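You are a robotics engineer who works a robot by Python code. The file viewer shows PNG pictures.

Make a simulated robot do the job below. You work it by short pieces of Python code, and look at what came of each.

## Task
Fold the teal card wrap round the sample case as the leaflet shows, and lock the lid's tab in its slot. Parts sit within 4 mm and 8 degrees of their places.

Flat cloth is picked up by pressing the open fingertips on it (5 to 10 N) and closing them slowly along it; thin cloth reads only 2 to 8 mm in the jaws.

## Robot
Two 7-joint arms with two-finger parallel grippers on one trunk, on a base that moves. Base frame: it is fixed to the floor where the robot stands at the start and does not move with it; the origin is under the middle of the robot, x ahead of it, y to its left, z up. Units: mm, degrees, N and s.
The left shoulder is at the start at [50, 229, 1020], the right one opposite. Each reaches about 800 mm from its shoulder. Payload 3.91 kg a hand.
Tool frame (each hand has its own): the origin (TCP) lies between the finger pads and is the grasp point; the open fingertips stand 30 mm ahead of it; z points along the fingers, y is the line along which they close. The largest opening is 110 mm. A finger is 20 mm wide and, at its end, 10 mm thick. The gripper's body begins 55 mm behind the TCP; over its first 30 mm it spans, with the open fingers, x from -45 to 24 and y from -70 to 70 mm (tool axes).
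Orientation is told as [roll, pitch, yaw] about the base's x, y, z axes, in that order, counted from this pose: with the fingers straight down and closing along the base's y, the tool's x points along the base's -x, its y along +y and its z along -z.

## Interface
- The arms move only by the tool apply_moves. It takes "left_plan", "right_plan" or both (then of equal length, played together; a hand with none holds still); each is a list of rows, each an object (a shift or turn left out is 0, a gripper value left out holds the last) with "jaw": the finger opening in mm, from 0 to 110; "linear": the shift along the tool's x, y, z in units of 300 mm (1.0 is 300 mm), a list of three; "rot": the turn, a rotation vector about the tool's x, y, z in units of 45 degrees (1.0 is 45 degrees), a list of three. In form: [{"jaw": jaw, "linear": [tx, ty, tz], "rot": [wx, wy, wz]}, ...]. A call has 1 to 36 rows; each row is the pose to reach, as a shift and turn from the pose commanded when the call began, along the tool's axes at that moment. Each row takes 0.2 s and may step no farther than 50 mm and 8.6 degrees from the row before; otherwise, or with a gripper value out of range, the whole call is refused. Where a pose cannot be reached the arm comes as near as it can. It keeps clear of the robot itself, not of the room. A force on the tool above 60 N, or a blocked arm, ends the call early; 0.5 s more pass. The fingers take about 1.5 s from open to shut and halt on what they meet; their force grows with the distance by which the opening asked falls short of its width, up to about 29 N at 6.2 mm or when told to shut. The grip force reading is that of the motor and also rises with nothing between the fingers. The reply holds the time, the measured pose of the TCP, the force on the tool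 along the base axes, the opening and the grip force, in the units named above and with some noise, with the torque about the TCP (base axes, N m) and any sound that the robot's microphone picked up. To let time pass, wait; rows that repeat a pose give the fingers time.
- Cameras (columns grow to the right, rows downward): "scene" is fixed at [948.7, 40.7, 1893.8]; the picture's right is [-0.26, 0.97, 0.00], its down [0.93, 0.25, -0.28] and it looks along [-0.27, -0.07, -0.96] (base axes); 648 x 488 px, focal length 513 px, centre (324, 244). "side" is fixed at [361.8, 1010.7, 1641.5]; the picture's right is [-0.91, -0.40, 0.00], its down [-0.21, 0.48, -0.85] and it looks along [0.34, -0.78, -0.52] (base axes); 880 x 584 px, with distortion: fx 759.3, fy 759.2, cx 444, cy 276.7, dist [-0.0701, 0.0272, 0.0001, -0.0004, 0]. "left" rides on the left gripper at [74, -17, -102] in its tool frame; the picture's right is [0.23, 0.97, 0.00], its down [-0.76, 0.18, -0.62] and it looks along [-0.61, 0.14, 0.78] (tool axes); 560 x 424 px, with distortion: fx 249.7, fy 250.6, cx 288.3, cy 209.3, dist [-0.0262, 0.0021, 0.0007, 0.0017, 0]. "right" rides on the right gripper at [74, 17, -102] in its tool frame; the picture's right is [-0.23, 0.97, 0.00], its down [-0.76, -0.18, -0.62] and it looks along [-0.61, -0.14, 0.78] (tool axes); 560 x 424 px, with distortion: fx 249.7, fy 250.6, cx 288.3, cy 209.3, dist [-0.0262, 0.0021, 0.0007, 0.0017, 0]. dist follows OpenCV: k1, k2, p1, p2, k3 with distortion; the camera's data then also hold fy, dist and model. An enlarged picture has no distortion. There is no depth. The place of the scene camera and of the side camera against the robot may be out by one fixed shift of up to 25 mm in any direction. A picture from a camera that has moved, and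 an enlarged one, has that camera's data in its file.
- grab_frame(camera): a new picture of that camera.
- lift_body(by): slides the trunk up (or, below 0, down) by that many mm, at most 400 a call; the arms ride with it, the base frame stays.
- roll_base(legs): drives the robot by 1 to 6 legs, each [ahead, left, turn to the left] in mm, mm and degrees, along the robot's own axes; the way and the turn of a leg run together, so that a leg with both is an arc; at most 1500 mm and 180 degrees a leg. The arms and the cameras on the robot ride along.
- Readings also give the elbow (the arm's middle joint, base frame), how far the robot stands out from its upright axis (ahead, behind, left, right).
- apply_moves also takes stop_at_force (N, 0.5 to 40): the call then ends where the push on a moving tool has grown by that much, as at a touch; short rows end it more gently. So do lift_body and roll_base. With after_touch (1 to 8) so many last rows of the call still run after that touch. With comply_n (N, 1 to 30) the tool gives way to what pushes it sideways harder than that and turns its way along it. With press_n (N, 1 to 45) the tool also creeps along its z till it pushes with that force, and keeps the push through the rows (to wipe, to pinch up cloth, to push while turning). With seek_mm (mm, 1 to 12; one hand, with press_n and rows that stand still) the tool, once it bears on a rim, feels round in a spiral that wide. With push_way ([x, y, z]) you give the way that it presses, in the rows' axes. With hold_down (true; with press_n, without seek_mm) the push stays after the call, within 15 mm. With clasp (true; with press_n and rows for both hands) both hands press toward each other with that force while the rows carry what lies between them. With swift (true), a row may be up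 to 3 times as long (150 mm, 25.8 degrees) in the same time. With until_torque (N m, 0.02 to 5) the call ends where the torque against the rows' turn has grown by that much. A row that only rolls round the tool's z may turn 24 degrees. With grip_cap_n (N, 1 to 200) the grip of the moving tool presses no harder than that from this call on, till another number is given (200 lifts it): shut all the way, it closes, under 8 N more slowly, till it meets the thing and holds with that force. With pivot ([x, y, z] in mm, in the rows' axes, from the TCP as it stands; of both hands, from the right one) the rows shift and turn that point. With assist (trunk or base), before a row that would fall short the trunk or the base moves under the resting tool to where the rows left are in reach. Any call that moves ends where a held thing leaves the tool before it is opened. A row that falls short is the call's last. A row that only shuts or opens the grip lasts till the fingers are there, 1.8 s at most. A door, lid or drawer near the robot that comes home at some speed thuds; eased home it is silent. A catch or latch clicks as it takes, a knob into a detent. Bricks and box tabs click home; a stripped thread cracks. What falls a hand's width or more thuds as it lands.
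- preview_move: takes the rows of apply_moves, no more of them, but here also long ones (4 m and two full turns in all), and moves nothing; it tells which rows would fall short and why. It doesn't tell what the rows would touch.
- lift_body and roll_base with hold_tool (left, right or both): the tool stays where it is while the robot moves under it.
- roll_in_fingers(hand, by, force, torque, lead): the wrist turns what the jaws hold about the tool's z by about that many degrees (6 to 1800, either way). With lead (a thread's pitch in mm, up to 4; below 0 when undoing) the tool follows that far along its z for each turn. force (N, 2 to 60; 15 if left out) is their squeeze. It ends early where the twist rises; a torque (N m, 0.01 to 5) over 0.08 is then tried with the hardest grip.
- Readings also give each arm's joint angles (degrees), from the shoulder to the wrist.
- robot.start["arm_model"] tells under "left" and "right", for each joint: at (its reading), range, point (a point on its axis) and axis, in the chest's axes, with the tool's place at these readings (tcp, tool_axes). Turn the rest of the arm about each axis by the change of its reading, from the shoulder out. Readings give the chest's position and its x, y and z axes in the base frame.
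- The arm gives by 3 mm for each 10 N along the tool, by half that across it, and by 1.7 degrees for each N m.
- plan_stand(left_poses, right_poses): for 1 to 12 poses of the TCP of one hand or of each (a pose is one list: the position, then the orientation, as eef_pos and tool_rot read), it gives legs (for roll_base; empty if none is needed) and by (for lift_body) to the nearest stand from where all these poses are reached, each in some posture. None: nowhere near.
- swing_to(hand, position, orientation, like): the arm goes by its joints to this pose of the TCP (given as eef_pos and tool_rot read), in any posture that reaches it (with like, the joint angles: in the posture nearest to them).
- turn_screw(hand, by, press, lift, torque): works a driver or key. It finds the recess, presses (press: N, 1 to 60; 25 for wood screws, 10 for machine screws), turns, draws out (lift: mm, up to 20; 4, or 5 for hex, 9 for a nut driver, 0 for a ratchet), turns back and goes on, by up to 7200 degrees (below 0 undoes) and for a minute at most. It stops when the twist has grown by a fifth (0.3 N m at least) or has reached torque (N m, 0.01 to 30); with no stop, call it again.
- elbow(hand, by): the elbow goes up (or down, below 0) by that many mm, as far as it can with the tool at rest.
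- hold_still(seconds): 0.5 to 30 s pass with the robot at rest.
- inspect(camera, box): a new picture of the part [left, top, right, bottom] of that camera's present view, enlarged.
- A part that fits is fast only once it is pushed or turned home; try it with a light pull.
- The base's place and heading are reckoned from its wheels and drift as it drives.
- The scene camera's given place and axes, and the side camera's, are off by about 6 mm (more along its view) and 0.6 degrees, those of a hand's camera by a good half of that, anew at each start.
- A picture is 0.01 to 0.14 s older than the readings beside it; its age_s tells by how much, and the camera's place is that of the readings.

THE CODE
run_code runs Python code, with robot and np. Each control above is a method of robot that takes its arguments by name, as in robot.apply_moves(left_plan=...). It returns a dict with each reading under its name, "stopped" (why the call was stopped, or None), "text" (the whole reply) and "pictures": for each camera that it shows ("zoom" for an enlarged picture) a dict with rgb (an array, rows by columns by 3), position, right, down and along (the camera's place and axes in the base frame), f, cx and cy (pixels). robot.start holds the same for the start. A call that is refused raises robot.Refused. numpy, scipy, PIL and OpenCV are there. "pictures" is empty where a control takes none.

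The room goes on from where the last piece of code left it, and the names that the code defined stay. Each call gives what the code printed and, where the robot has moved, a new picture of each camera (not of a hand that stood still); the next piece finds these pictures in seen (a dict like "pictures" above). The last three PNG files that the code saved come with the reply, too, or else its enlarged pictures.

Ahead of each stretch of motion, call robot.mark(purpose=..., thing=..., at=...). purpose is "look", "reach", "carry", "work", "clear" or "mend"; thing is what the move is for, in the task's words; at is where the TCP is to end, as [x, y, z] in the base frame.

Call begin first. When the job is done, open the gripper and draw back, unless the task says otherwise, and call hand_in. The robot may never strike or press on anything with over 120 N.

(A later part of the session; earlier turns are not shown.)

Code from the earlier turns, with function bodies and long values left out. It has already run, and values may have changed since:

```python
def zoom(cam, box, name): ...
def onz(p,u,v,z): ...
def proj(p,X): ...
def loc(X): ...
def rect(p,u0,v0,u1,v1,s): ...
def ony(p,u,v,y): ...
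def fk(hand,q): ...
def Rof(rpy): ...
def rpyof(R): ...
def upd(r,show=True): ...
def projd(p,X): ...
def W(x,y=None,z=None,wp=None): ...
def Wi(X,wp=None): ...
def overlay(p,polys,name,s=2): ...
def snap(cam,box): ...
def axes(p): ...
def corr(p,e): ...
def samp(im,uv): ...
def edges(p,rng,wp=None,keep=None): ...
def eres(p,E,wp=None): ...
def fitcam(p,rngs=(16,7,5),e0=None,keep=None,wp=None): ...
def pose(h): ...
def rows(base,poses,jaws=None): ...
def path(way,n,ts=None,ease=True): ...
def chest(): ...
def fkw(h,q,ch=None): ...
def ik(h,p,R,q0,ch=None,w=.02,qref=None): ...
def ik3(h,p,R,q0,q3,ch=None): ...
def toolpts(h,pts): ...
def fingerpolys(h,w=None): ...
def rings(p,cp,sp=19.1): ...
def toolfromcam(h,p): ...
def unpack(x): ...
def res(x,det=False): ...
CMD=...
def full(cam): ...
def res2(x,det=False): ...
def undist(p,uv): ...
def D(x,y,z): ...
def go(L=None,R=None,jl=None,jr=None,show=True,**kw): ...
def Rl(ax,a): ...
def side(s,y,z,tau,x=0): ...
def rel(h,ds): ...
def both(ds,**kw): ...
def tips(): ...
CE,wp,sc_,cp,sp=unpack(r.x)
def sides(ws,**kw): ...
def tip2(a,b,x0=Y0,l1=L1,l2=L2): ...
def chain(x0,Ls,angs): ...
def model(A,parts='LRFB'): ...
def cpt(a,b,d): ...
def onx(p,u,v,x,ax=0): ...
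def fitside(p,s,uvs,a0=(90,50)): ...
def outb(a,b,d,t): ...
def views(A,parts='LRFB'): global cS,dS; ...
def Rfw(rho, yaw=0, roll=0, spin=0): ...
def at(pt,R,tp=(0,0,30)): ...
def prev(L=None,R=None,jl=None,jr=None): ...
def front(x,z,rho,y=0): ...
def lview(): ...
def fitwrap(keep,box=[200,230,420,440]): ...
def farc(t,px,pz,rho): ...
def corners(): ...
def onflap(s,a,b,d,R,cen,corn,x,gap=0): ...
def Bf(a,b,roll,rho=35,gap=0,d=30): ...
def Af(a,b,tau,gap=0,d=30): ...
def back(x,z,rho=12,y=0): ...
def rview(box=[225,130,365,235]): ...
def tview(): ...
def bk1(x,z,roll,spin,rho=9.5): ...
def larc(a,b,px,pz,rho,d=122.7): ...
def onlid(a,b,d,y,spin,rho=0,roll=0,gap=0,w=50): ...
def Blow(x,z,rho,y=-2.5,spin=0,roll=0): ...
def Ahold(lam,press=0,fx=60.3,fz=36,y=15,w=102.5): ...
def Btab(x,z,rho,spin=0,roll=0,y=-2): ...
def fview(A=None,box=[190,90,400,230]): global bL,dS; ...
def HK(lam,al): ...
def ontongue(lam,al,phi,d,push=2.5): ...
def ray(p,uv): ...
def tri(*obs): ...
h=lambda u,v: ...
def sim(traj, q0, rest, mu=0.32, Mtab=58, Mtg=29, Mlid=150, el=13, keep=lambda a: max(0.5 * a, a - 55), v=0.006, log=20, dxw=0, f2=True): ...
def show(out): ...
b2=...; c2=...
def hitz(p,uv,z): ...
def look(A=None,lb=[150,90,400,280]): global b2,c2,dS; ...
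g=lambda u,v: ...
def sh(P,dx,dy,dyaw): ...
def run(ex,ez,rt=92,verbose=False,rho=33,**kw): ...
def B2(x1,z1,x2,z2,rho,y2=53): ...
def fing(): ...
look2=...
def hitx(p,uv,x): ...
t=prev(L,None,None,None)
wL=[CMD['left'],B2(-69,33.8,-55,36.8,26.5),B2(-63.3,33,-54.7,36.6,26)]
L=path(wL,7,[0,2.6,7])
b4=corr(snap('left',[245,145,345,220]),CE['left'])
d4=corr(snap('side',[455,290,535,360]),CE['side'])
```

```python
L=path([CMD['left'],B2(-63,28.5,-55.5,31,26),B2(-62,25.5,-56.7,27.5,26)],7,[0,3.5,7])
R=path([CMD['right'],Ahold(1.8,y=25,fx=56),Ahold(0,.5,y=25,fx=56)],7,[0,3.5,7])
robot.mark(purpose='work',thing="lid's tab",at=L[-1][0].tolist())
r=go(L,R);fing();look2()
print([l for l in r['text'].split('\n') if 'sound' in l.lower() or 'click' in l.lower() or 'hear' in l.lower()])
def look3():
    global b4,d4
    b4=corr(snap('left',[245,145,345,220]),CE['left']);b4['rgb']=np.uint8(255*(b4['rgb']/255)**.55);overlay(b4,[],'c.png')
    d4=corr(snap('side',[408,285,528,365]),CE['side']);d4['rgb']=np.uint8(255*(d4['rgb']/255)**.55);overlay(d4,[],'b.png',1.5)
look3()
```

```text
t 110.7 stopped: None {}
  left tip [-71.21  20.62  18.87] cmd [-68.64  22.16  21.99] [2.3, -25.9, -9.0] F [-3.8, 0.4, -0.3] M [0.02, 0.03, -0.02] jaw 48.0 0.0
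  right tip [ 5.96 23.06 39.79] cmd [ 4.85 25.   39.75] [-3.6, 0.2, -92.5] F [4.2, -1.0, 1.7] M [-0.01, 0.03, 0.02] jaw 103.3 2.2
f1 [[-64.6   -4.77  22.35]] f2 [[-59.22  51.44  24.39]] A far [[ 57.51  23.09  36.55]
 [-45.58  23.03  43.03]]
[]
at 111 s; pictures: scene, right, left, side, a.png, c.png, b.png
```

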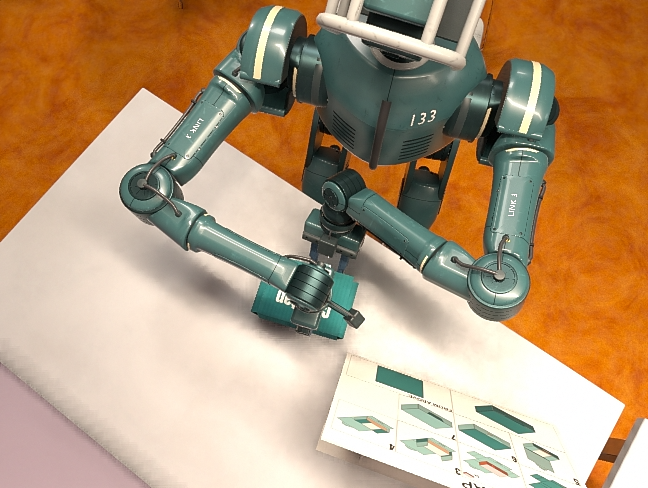

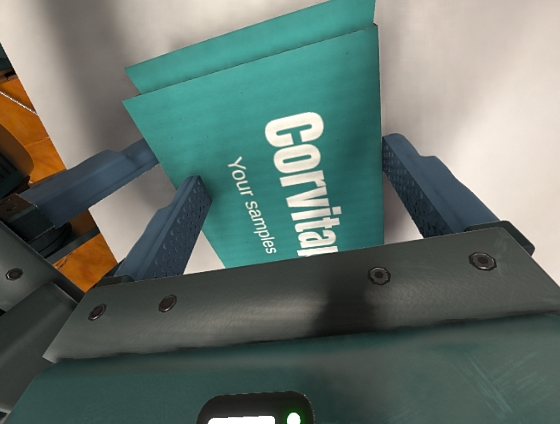

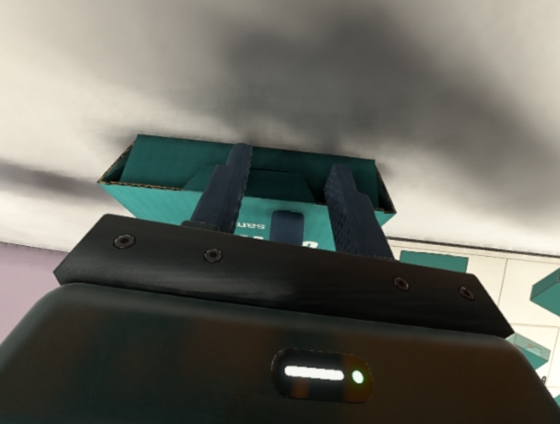

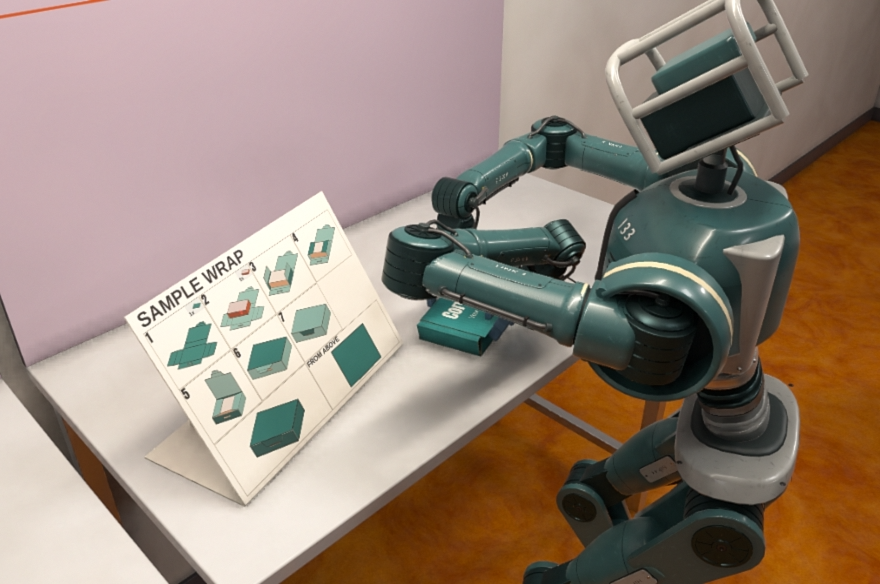

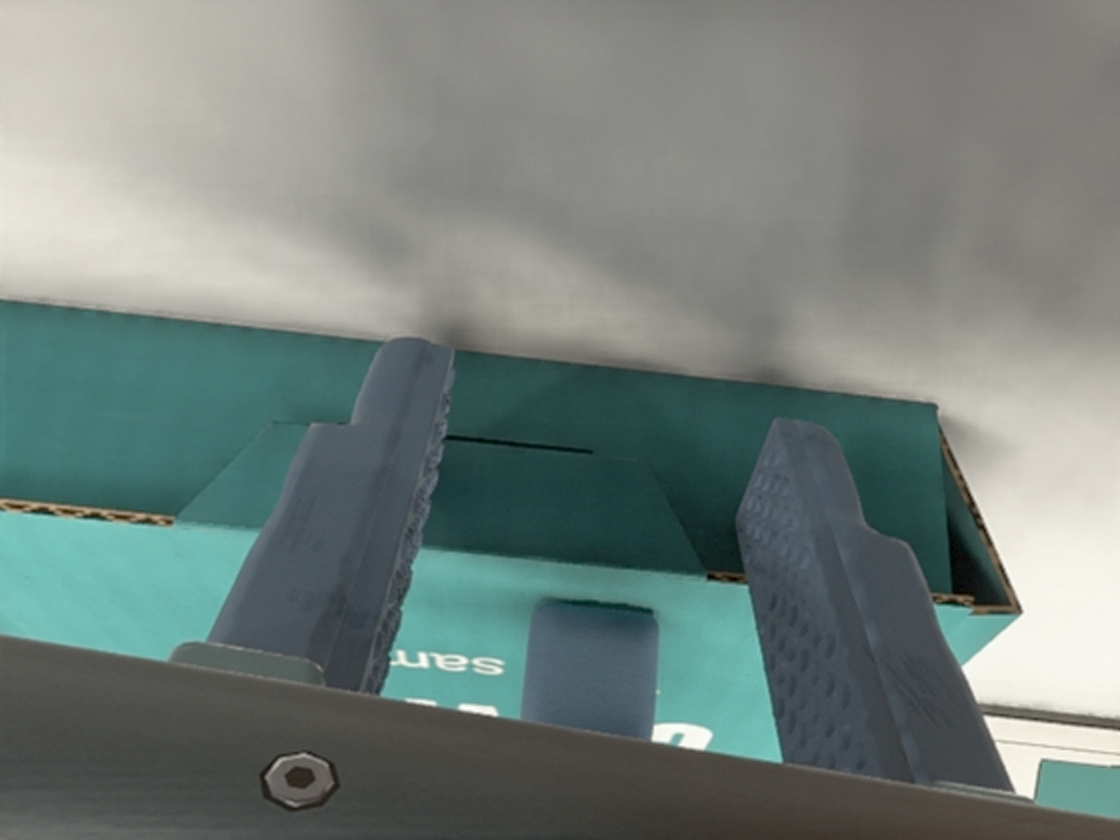

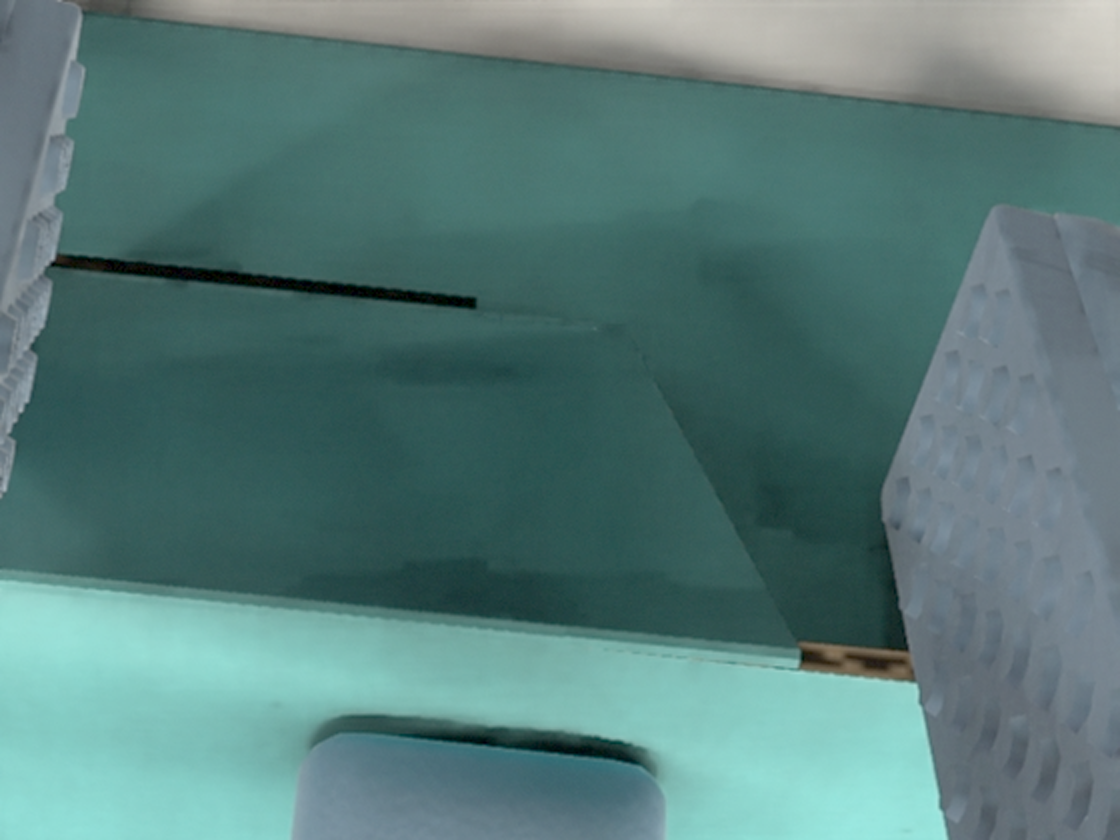

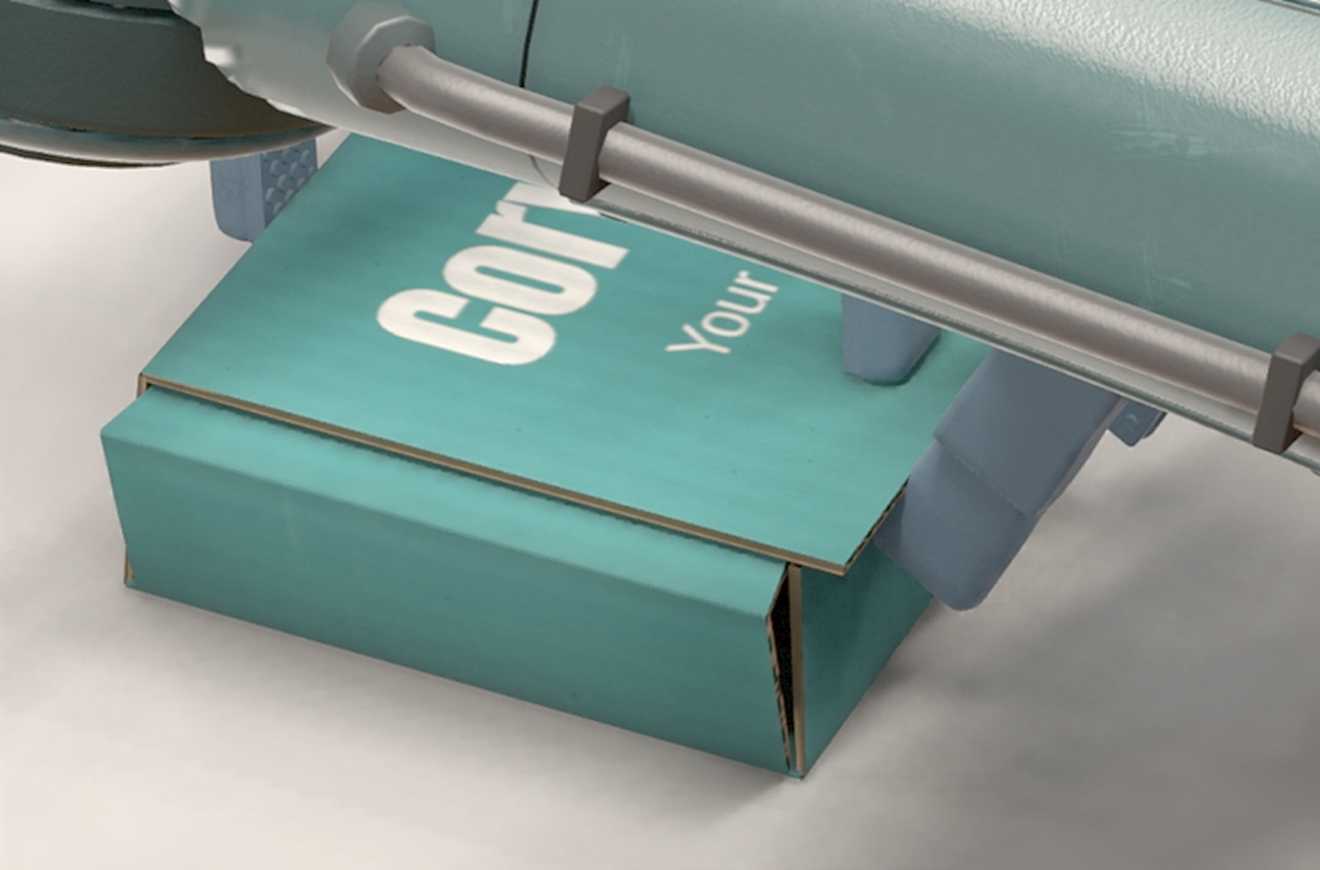

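```python
print(r['text'])
for n,a,b in [('lid corner L',(846,566),(973,606)),('side top L',(766,618),(1022,614)),('front hinge L',(803,777),(936,403))]:
    print(n,tri((d4,g(*a)),(b2,h(*b))))
def hity(p,uv,y):
    o,d=ray(p,uv);o_=Wi(o);d_=Wi(o+d)-o_;return o_+d_*(y-o_[1])/d_[1]
for x in(-67,-65,-63):
    print(x,'K',hitx(b2,h(274,421),x),hitx(b2,h(646,460),x),'H',hitx(b2,h(173,524),x),hitx(b2,h(707,579),x))
print('slot',hitx(b2,h(593,450),-59))
ps=[toolpts('left',[(-10,-34,30),(-10,-24,30),(10,-24,30),(10,-34,30)]),toolpts('left',[(-10,34,30),(-10,24,30),(10,24,30),(10,34,30)])]
overlay(b2,ps,'a.png')
```

```text
time_s: 110.7
left_eef_pos: [701.9, -42.2, 897.4]
left_tool_rot: [2.3, -25.9, -9.0]
left_wrist_force: [-3.8, 0.4, -0.3]
left_moment: [0.02, 0.03, -0.02]
left_grip_width: 48.0
left_finger_force: 0.0
left_joint angles: [96.0, 3.0, -103.9, 122.8, -115.6, 87.4, -65.7]
left_elbow: [743.3, 229.1, 1147.4]
right_eef_pos: [794.1, -44.2, 921.3]
right_tool_rot: [-3.6, 0.2, -92.5]
right_wrist_force: [4.2, -1.0, 1.7]
right_moment: [-0.01, 0.03, 0.02]
right_grip_width: 103.3
right_finger_force: 2.2
right_joint angles: [89.3, 23.7, -90.9, 101.9, -87.4, 89.4, -9.2]
right_elbow: [725.0, -335.1, 1116.3]
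left joints allow a turn about the tool's z of: [110.0, -260.0]
right joints allow a turn about the tool's z of: [180.0, -160.0]
trunk travel left (down, up): [-340.0, 163.0]
robot x, y, heading: [383.9, -0.4, -0.2]
stands out: [482.0, 295.0, 295.0, 388.0]
chest position: [384.4, 0.1, 1120.3]
chest axes: [[1.0, 0.001, -0.0001], [-0.001, 1.0, 0.0], [0.0001, 0.0, 1.0]]
lid corner L (array([-65.94,  78.85,  40.95]), array([0.4, 0.4]))
side top L (array([-57.98,  91.41,  36.94]), array([0.1, 0.1]))
front hinge L (array([-60.08,  79.3 ,  -1.82]), array([0.5, 0.5]))
-67 K [-67.   -30.17  22.33] [-67.    27.39  21.55] H [-67.   -40.43  41.89] [-67.    37.47  41.41]
-65 K [-65.   -30.82  20.97] [-65.    27.64  20.18] H [-65.   -41.24  40.85] [-65.    37.87  40.36]
-63 K [-63.   -31.47  19.62] [-63.    27.88  18.81] H [-63.   -42.05  39.8 ] [-63.    38.28  39.3 ]
slot [-59.    19.4   15.32]
at 111 s; pictures: a.png
```

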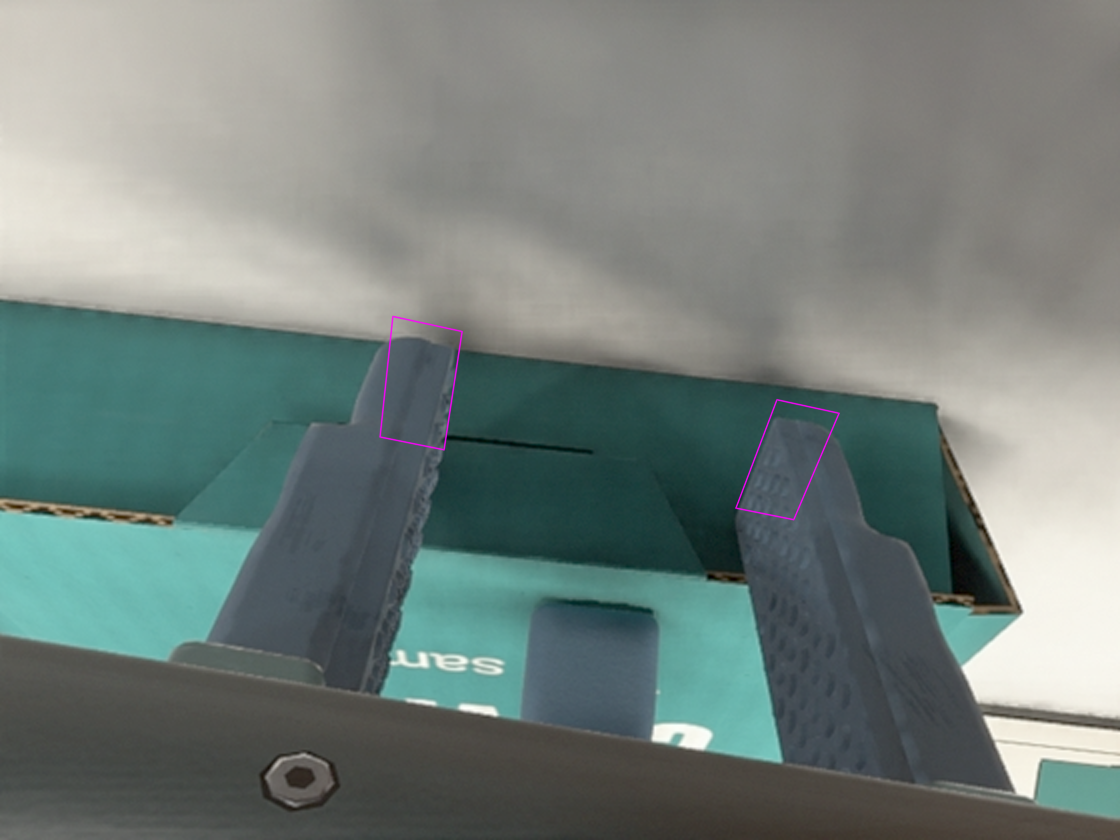

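```python
L=path([CMD['left'],B2(-57,26.8,-57,28,26)],5)
robot.mark(purpose='work',thing="lid's tab",at=L[-1][0].tolist())
r=go(L,None);fing();look2();look3()
print([l for l in r['text'].split('\n') if l.split(':')[0] not in robot.start and 'joints allow' not in l])
```

```text
t 111.9 stopped: None {'heard': 'click'}
  left tip [-69.87  21.23  21.94] cmd [-65.99  21.1   22.94] [1.3, -25.4, -3.5] F [-7.8, 0.1, -1.2] M [0.04, 0.2, -0.15] jaw 48.0 0.4
  right tip [ 6.25 23.22 39.79] cmd [ 4.85 25.   39.75] [-3.6, 0.1, -92.4] F [6.6, -0.3, 1.0] M [0.0, -0.01, 0.19] jaw 103.3 2.5
f1 [[-61.02  -3.42  25.73]] f2 [[-60.6   53.07  26.88]] A far [[ 57.8   23.33  36.55]
 [-45.29  23.1   43.03]]
['heard: click']
at 112 s; pictures: scene, left, side, a.png, c.png, b.png
```

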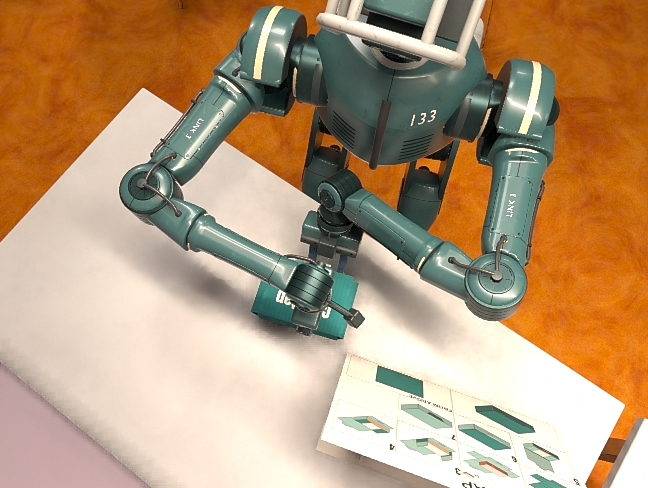

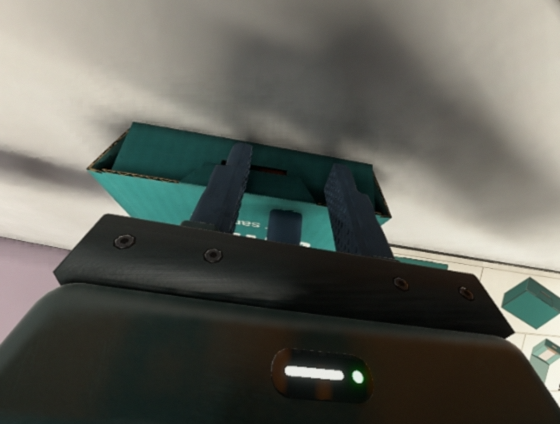

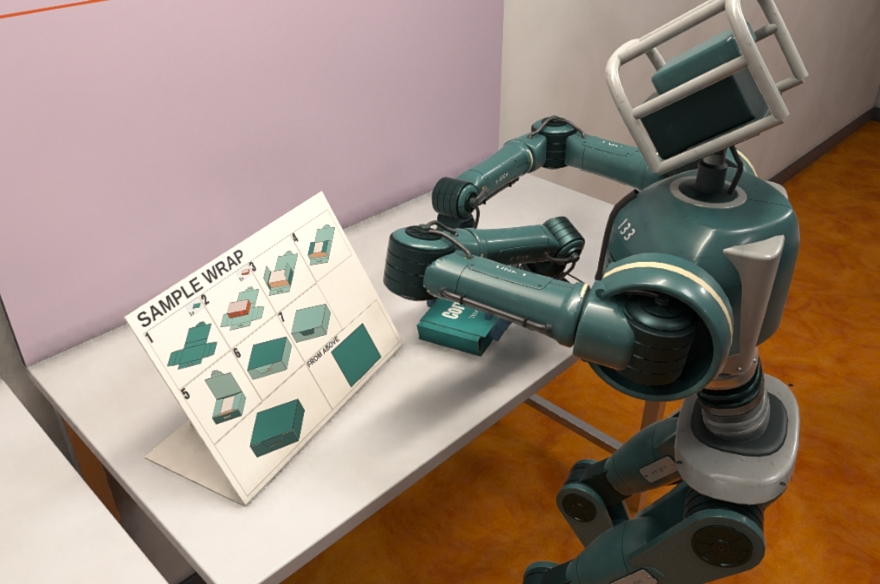

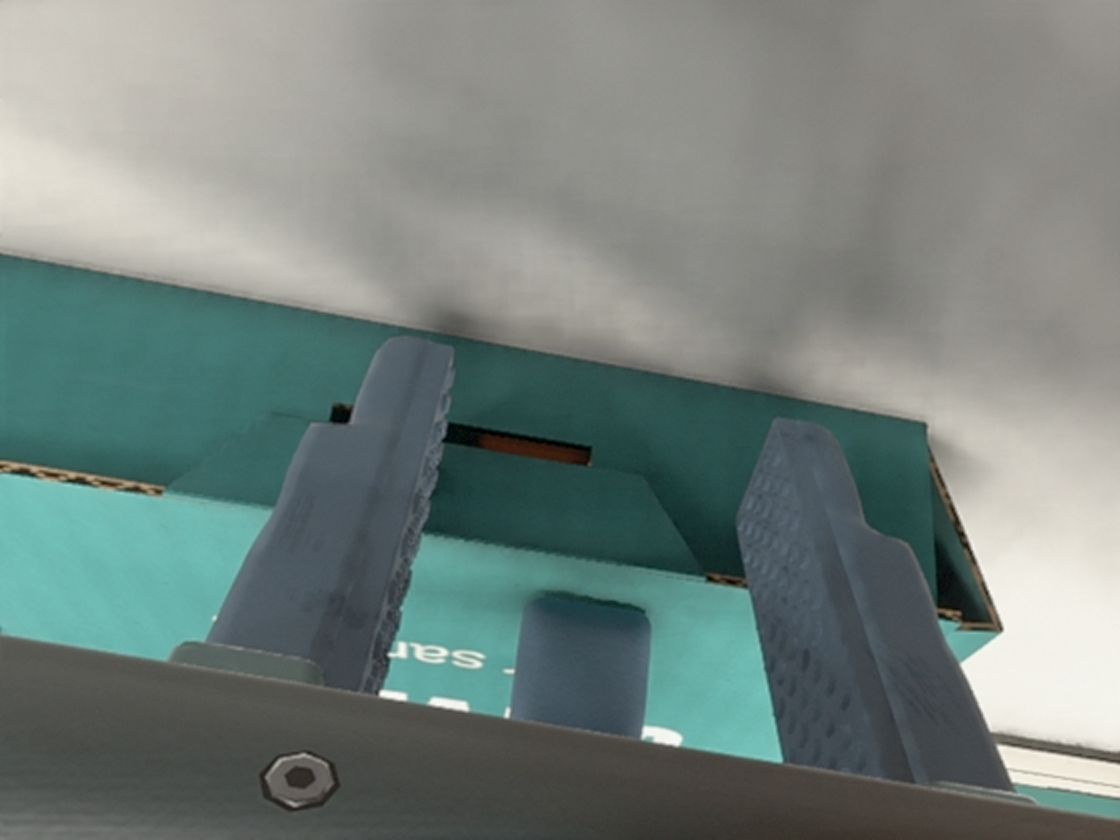

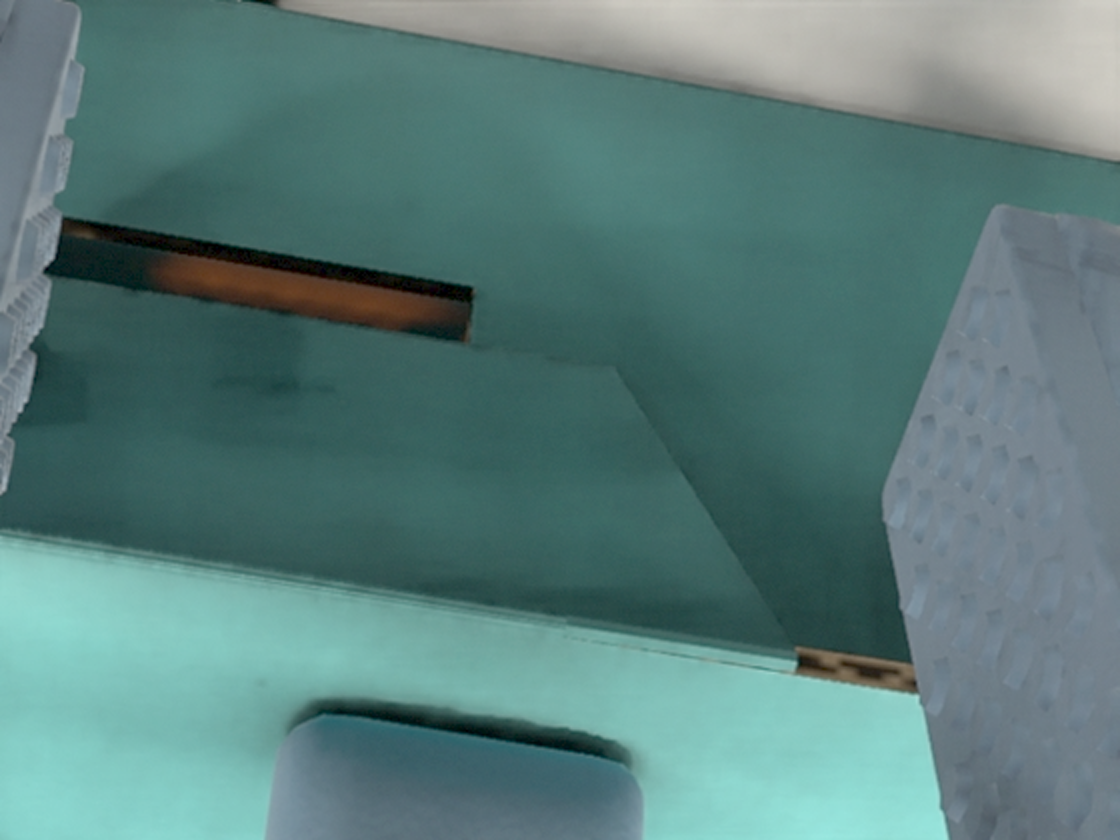

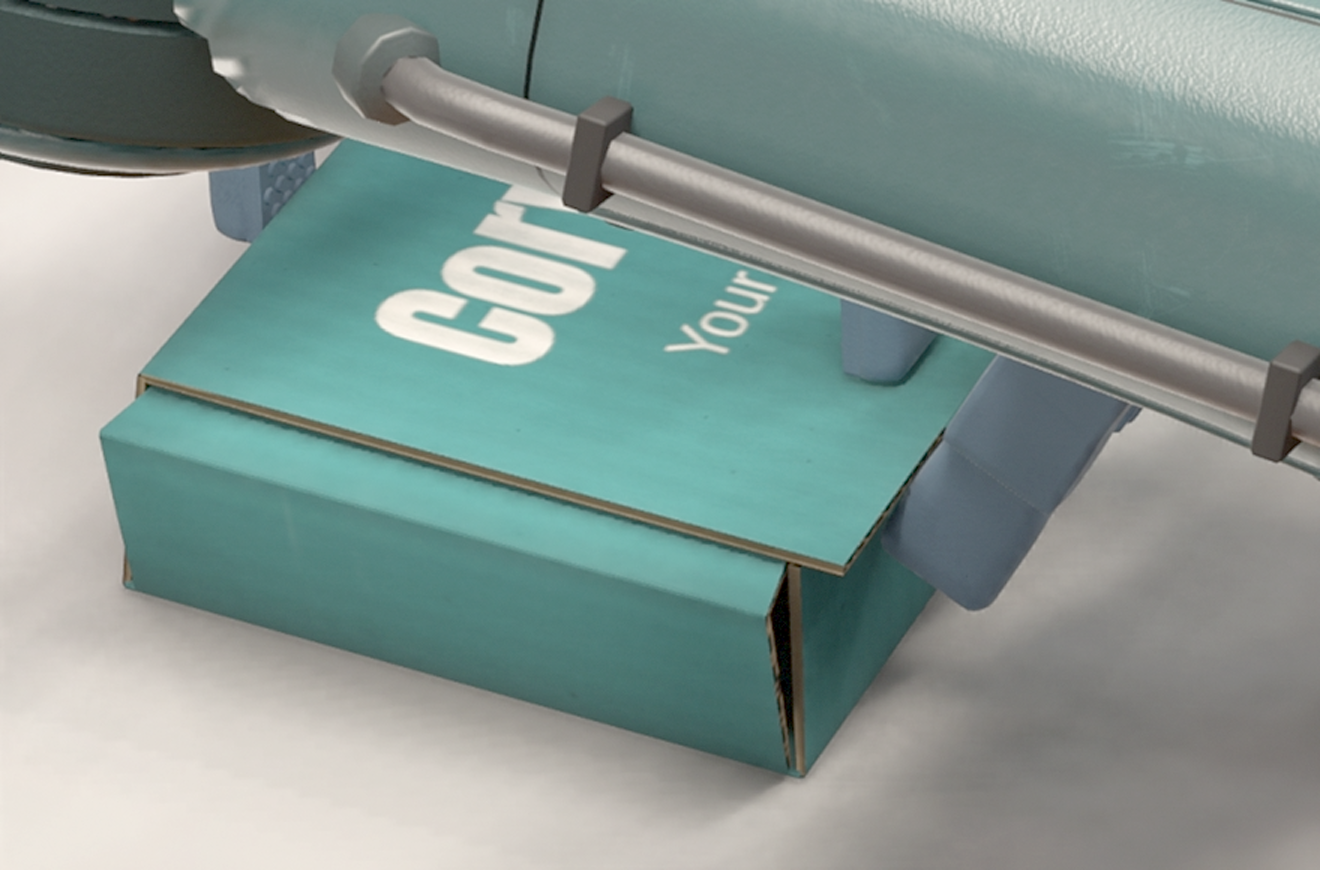

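```python
def Ls(x,y,z,rho=8,roll=-10): return at((x,y,z),Rfw(rho,0,roll,1),(0,-34,30))
def Rs(x,y,z,roll=10): return at((x,y,z),Rfw(0,-90,roll,1),(10,0,30))
L=path([CMD['left'],rel('left',[(-9,0,0)])[0],Ls(-87,0,24,24,0)],7,[0,3,7])
R=path([CMD['right'],rel('right',[(2,0,.5)])[0],rel('right',[(5,-3,20)])[0]],7,[0,3,7])
t=prev(L,R,None,None);print(t)
if 'short' not in t:
    robot.mark(purpose='clear',thing="lid's tab",at=L[-1][0].tolist())
    r=go(L,R);look2([90,70,420,260])
    d4=corr(snap('side',[408,285,528,365]),CE['side']);d4['rgb']=np.uint8(255*(d4['rgb']/255)**.55);overlay(d4,[],'b.png',1.5)
```

```text
every row is in reach
t 113.8 stopped: None {}
  left tip [-88.79  32.9   24.17] cmd [-87.59  33.99  24.  ] [-0.1, -24.2, -1.7] F [-0.1, 0.0, 0.1] M [-0.01, -0.01, -0.03] jaw 48.0 0.0
  right tip [ 9.3  22.31 58.5 ] cmd [ 9.85 22.   59.75] [-3.8, 0.2, -92.4] F [0.0, -0.1, 0.2] M [-0.01, 0.01, 0.01] jaw 102.6 0.2
at 114 s; pictures: scene, right, left, side, c.png, a.png, b.png
```

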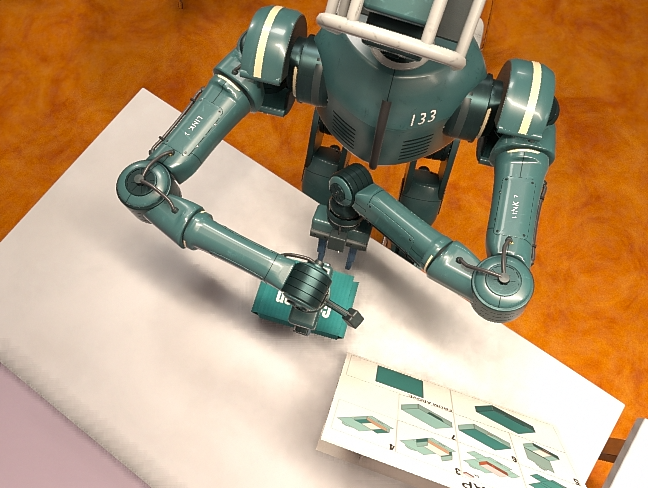

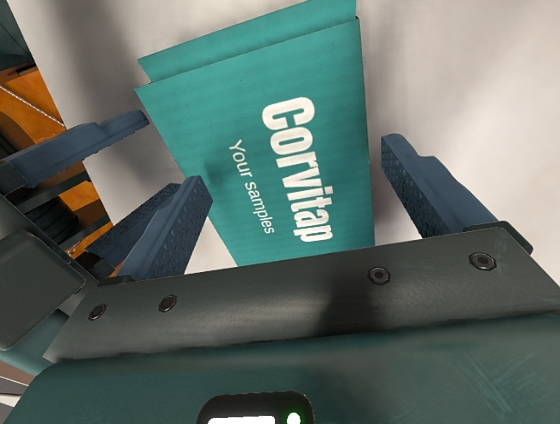

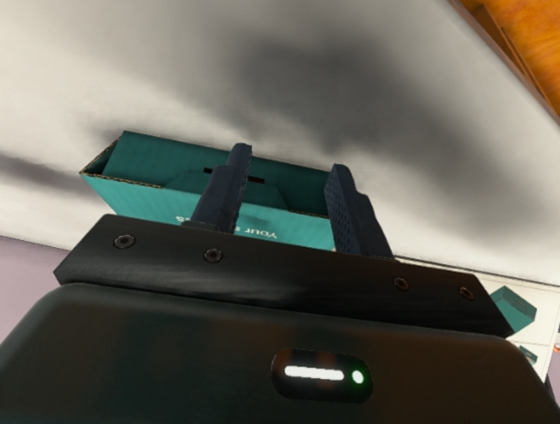

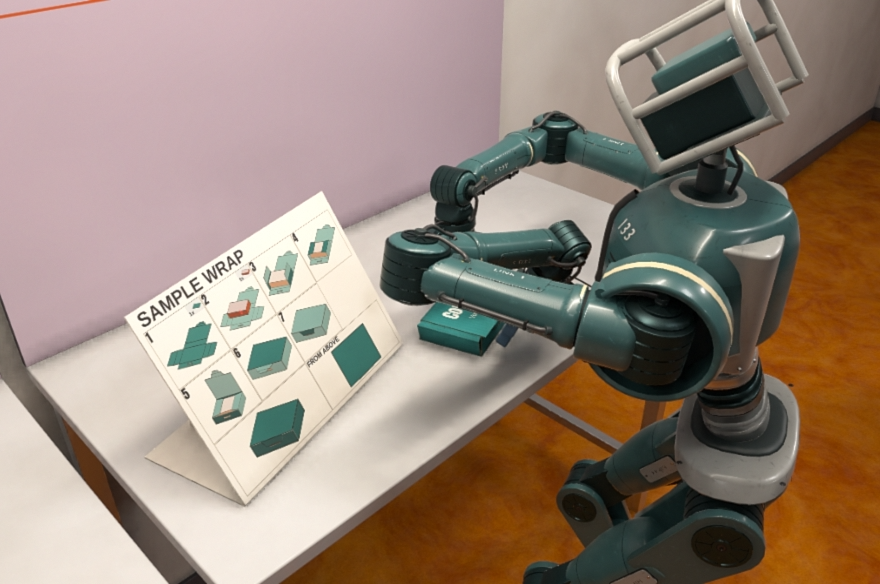

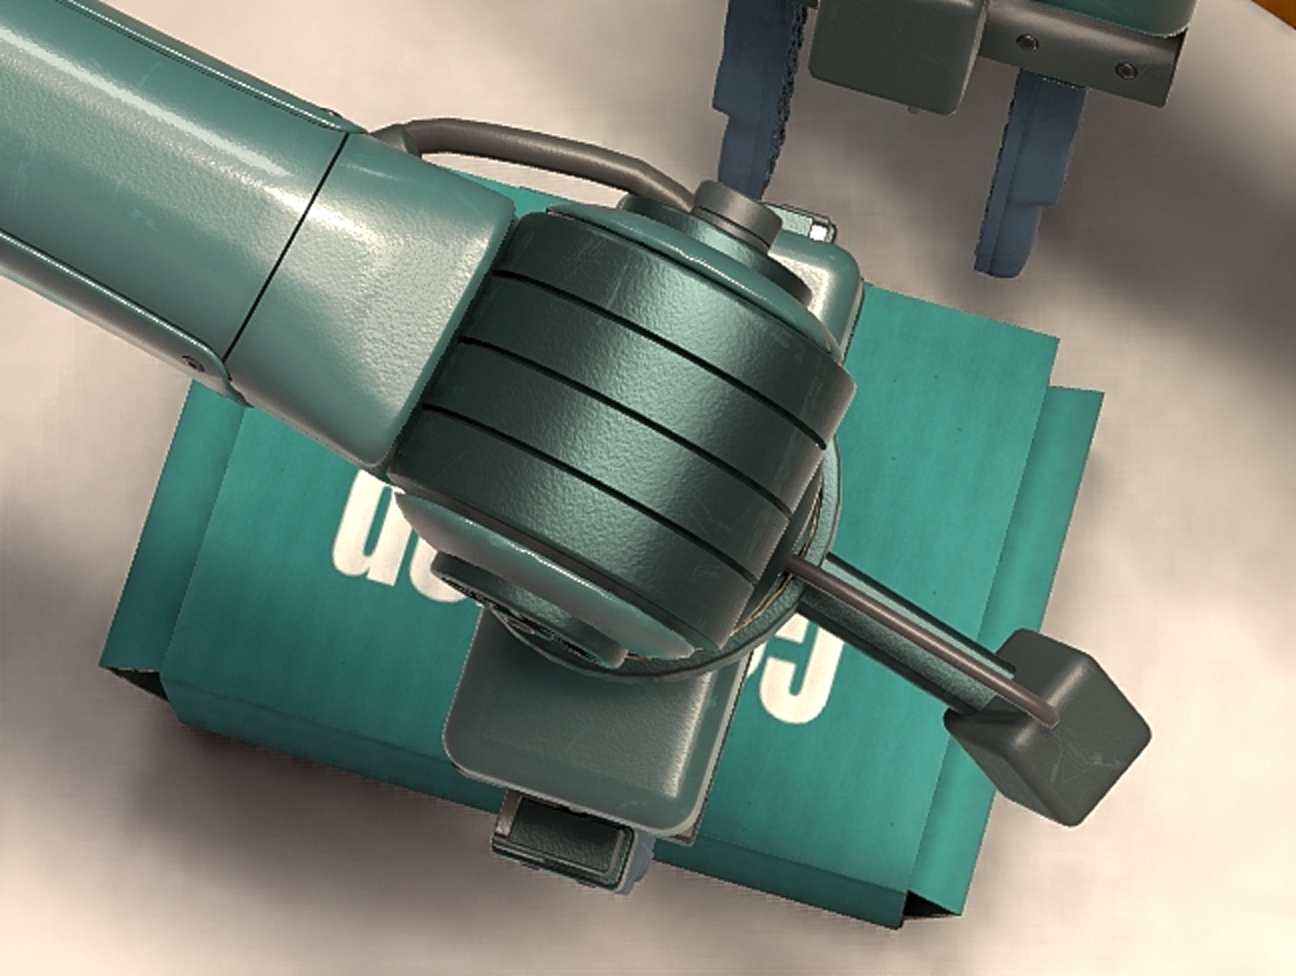

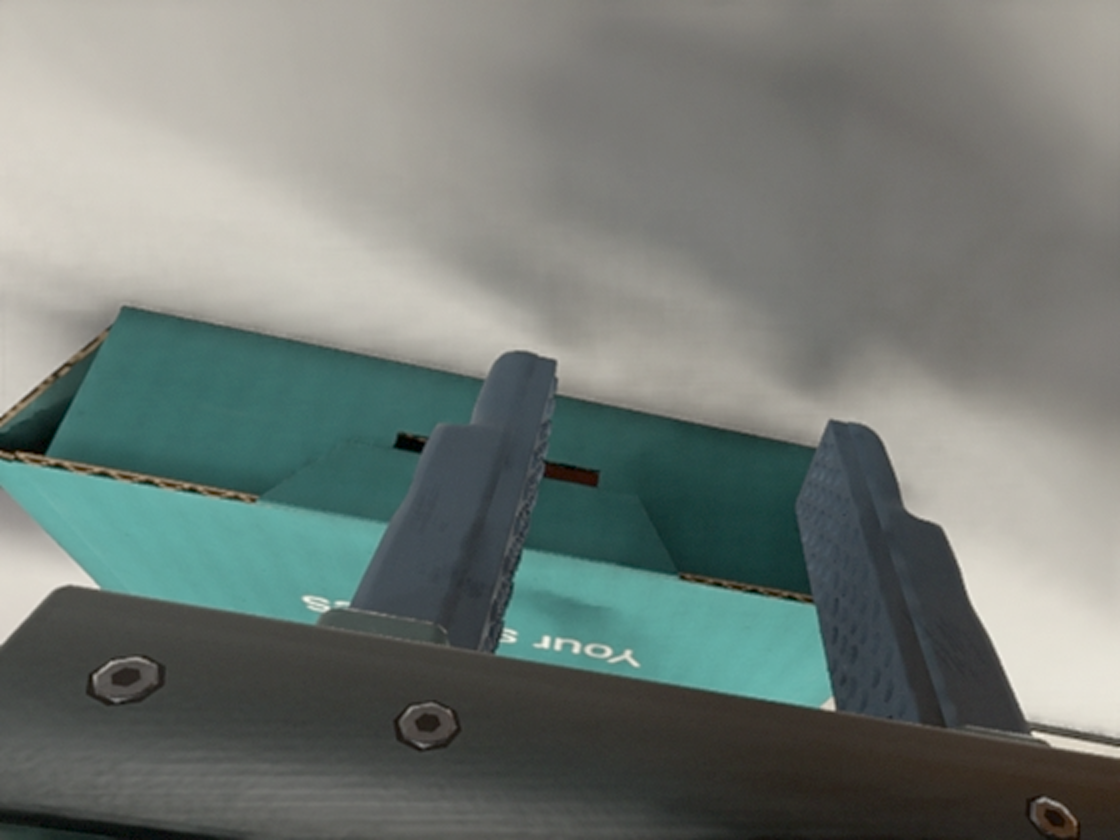

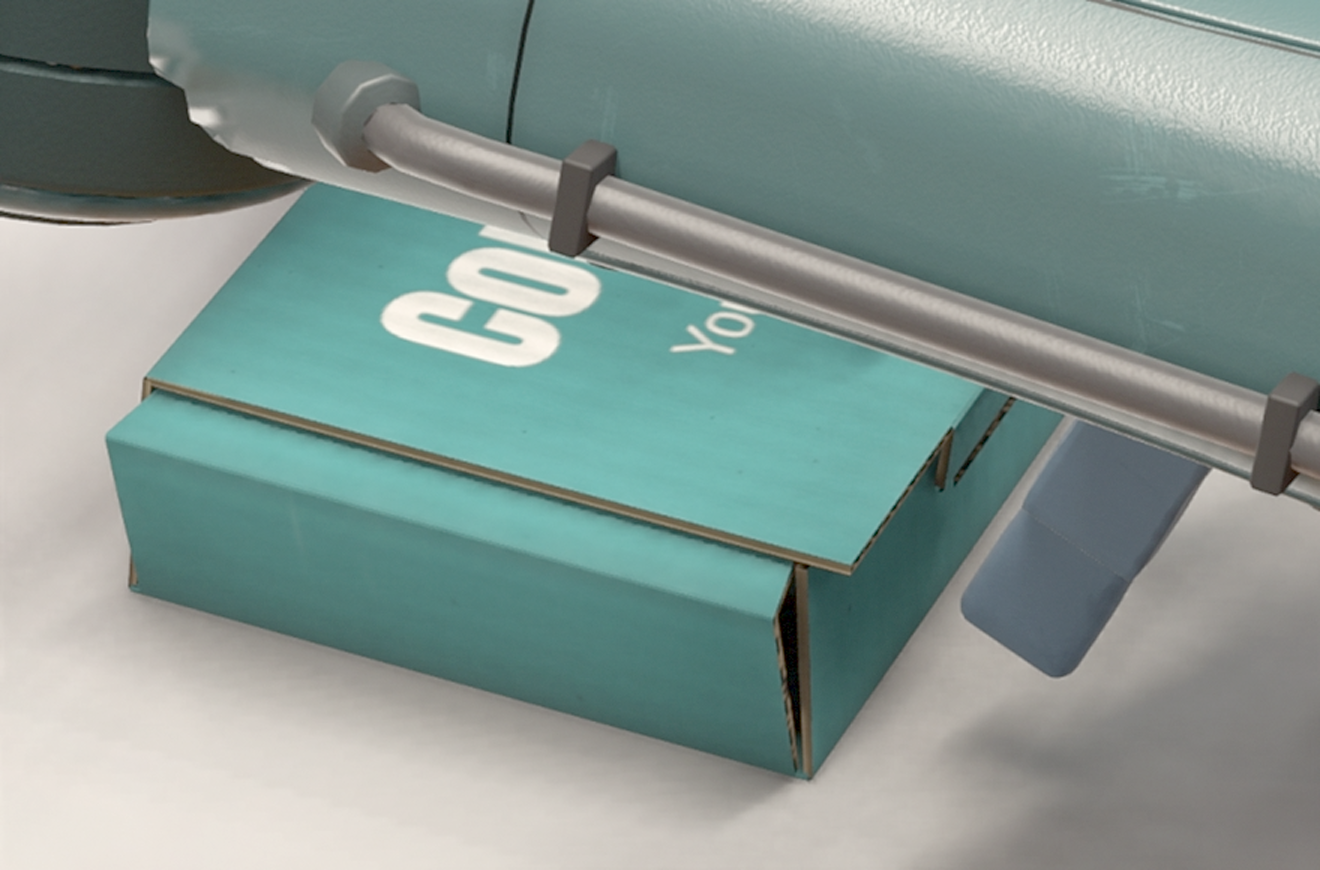

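```python
bb=[hitz(c2,h(181,722),-1.6),hitz(c2,h(900,929),-1.6)];print(bb)
stp=[hitz(c2,h(*p),38.5) for p in((99,665),(961,915),(1104,393))];print(stp)
print('lid',hitz(c2,h(1059,338),43),hitz(c2,h(160,680),43),hitz(c2,h(905,890),43))
print(hitz(d4,g(130,590),-1.6),hitz(d4,g(810,779),-1.6))
wL=[CMD['left'],Ls(-87,72,28,19,-4),Ls(-64,108,30,14,-8),Ls(-22,106,30,10,-10),Ls(-1,98,30)]
wR=[CMD['right'],Rs(3,-45,63,4),Rs(1,-100,58,8),Rs(1,-106,42,10),Rs(1,-102,30)]
ts=[0,4.5,7.5,10,12]
L=path(wL,12,ts);R=path(wR,12,ts);jr=list(np.r_[np.linspace(98,66,7),[66]*5])
for (p,R_),(q,Rq) in zip(L,R): print(np.round(Wi(p+R_@[-10,-34,30])),np.round(Wi(q+Rq@[10,0,30])))
print(prev(L+[Ls(-1,78,30)],R+[Rs(1,-82,30)],None,jr+[66]))
```

```text
[array([ 63.41, -80.51,  -1.6 ]), array([58.82, 82.93, -1.6 ])]
[array([ 61.3 , -94.53,  38.5 ]), array([56.45, 94.49, 38.5 ]), array([-58.96,  91.54,  38.5 ])]
lid [-66.59  78.92  43.  ] [ 60.9  -80.39  43.  ] [55.54 81.89 43.  ]
[59.17 82.4  -1.6 ] [-60.92  79.05  -1.6 ]
[-78.   9.  29.] [ 9. 24. 61.]
[-79.  25.  29.] [ 7.  9. 62.]
[-79.  44.  30.] [  5. -11.  62.]
[-78.  61.  31.] [  4. -31.  63.]
[-77.  77.  31.] [  3. -52.  63.]
[-70.  95.  32.] [  2. -78.  62.]
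[-58. 108.  32.] [  1. -97.  59.]
[-42. 108.  32.] [   1. -103.   54.]
[-20. 107.  32.] [   1. -106.   46.]
[ -5. 105.  32.] [   1. -106.   38.]
[  5. 101.  31.] [   1. -104.   33.]
[ 9. 98. 31.] [   1. -102.   30.]
every row is in reach
at 114 s; pictures: scene, side
```

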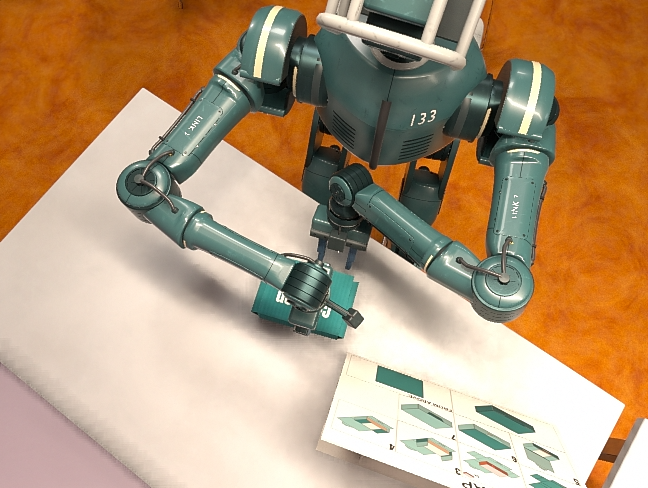

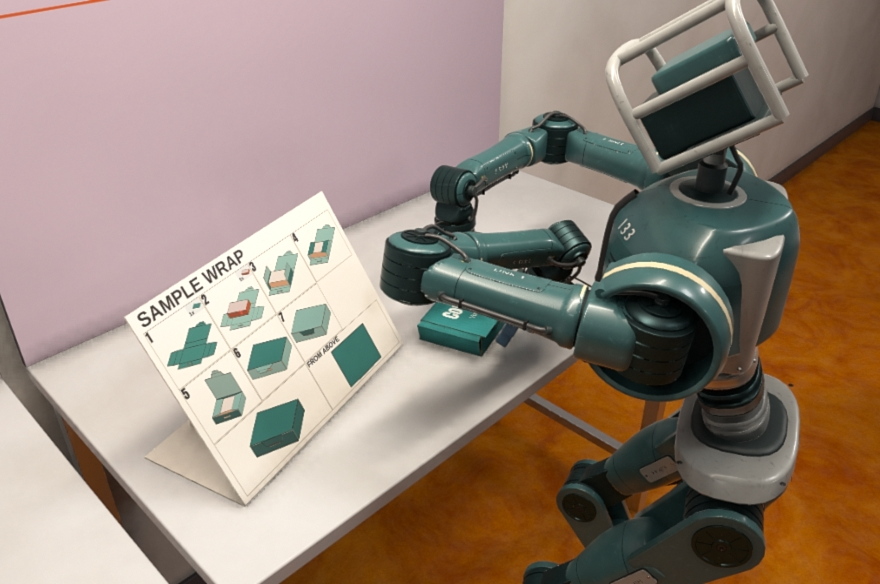

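```python
robot.mark(purpose='reach',thing='side walls of the card wrap',at=L[-1][0].tolist())
r=go(L,R,None,jr)
if r['stopped'] is None and np.linalg.norm(r['left_wrist_force'])<3 and np.linalg.norm(r['right_wrist_force'])<3:
    L=path([CMD['left'],Ls(-1,86,30.5)],6);R=path([CMD['right'],Rs(1,-87,30.5)],6)
    robot.mark(purpose='work',thing='side walls of the card wrap',at=L[-1][0].tolist())
    r=go(L,R)
def look4():
    global c2,d4,b2
    print('L',Wi(toolpts('left',[(0,-34,30)])),'R',Wi(toolpts('right',[(10,0,30)])))
    c2=corr(snap('scene',[240,245,370,350]),CE['scene']);overlay(c2,[],'c.png')
    d4=corr(snap('side',[408,275,538,365]),CE['side']);d4['rgb']=np.uint8(255*(d4['rgb']/255)**.55);overlay(d4,[],'b.png',1.5)
look4()
```

```text
t 116.7 stopped: None {}
  left tip [ -1.84 130.1   25.2 ] cmd [ -1.58 131.48  24.1 ] [-10.4, -7.9, -0.2] F [0.9, -0.1, 1.0] M [-0.01, -0.01, 0.05] jaw 48.0 0.1
  right tip [   1.6  -111.89   26.68] cmd [   1.17 -111.85   28.26] [0.0, 9.9, -91.4] F [0.4, -0.1, -0.4] M [0.0, 0.0, 0.03] jaw 65.9 0.1
t 118.3 stopped: None {}
  left tip [ -2.14 120.24  25.4 ] cmd [ -1.58 119.48  24.6 ] [-10.3, -8.0, -0.1] F [1.0, 2.9, 1.7] M [0.0, 0.01, 0.06] jaw 47.2 0.1
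  right tip [  0.79 -99.42  28.26] cmd [  1.17 -96.85  28.76] [0.1, 9.7, -91.3] F [-0.3, -3.5, 1.0] M [-0.12, 0.06, 0.18] jaw 66.0 0.7
L [[-1.57 86.78 31.42]] R [[  0.58 -89.57  29.94]]
at 118 s; pictures: scene, right, left, side, c.png, b.png
```

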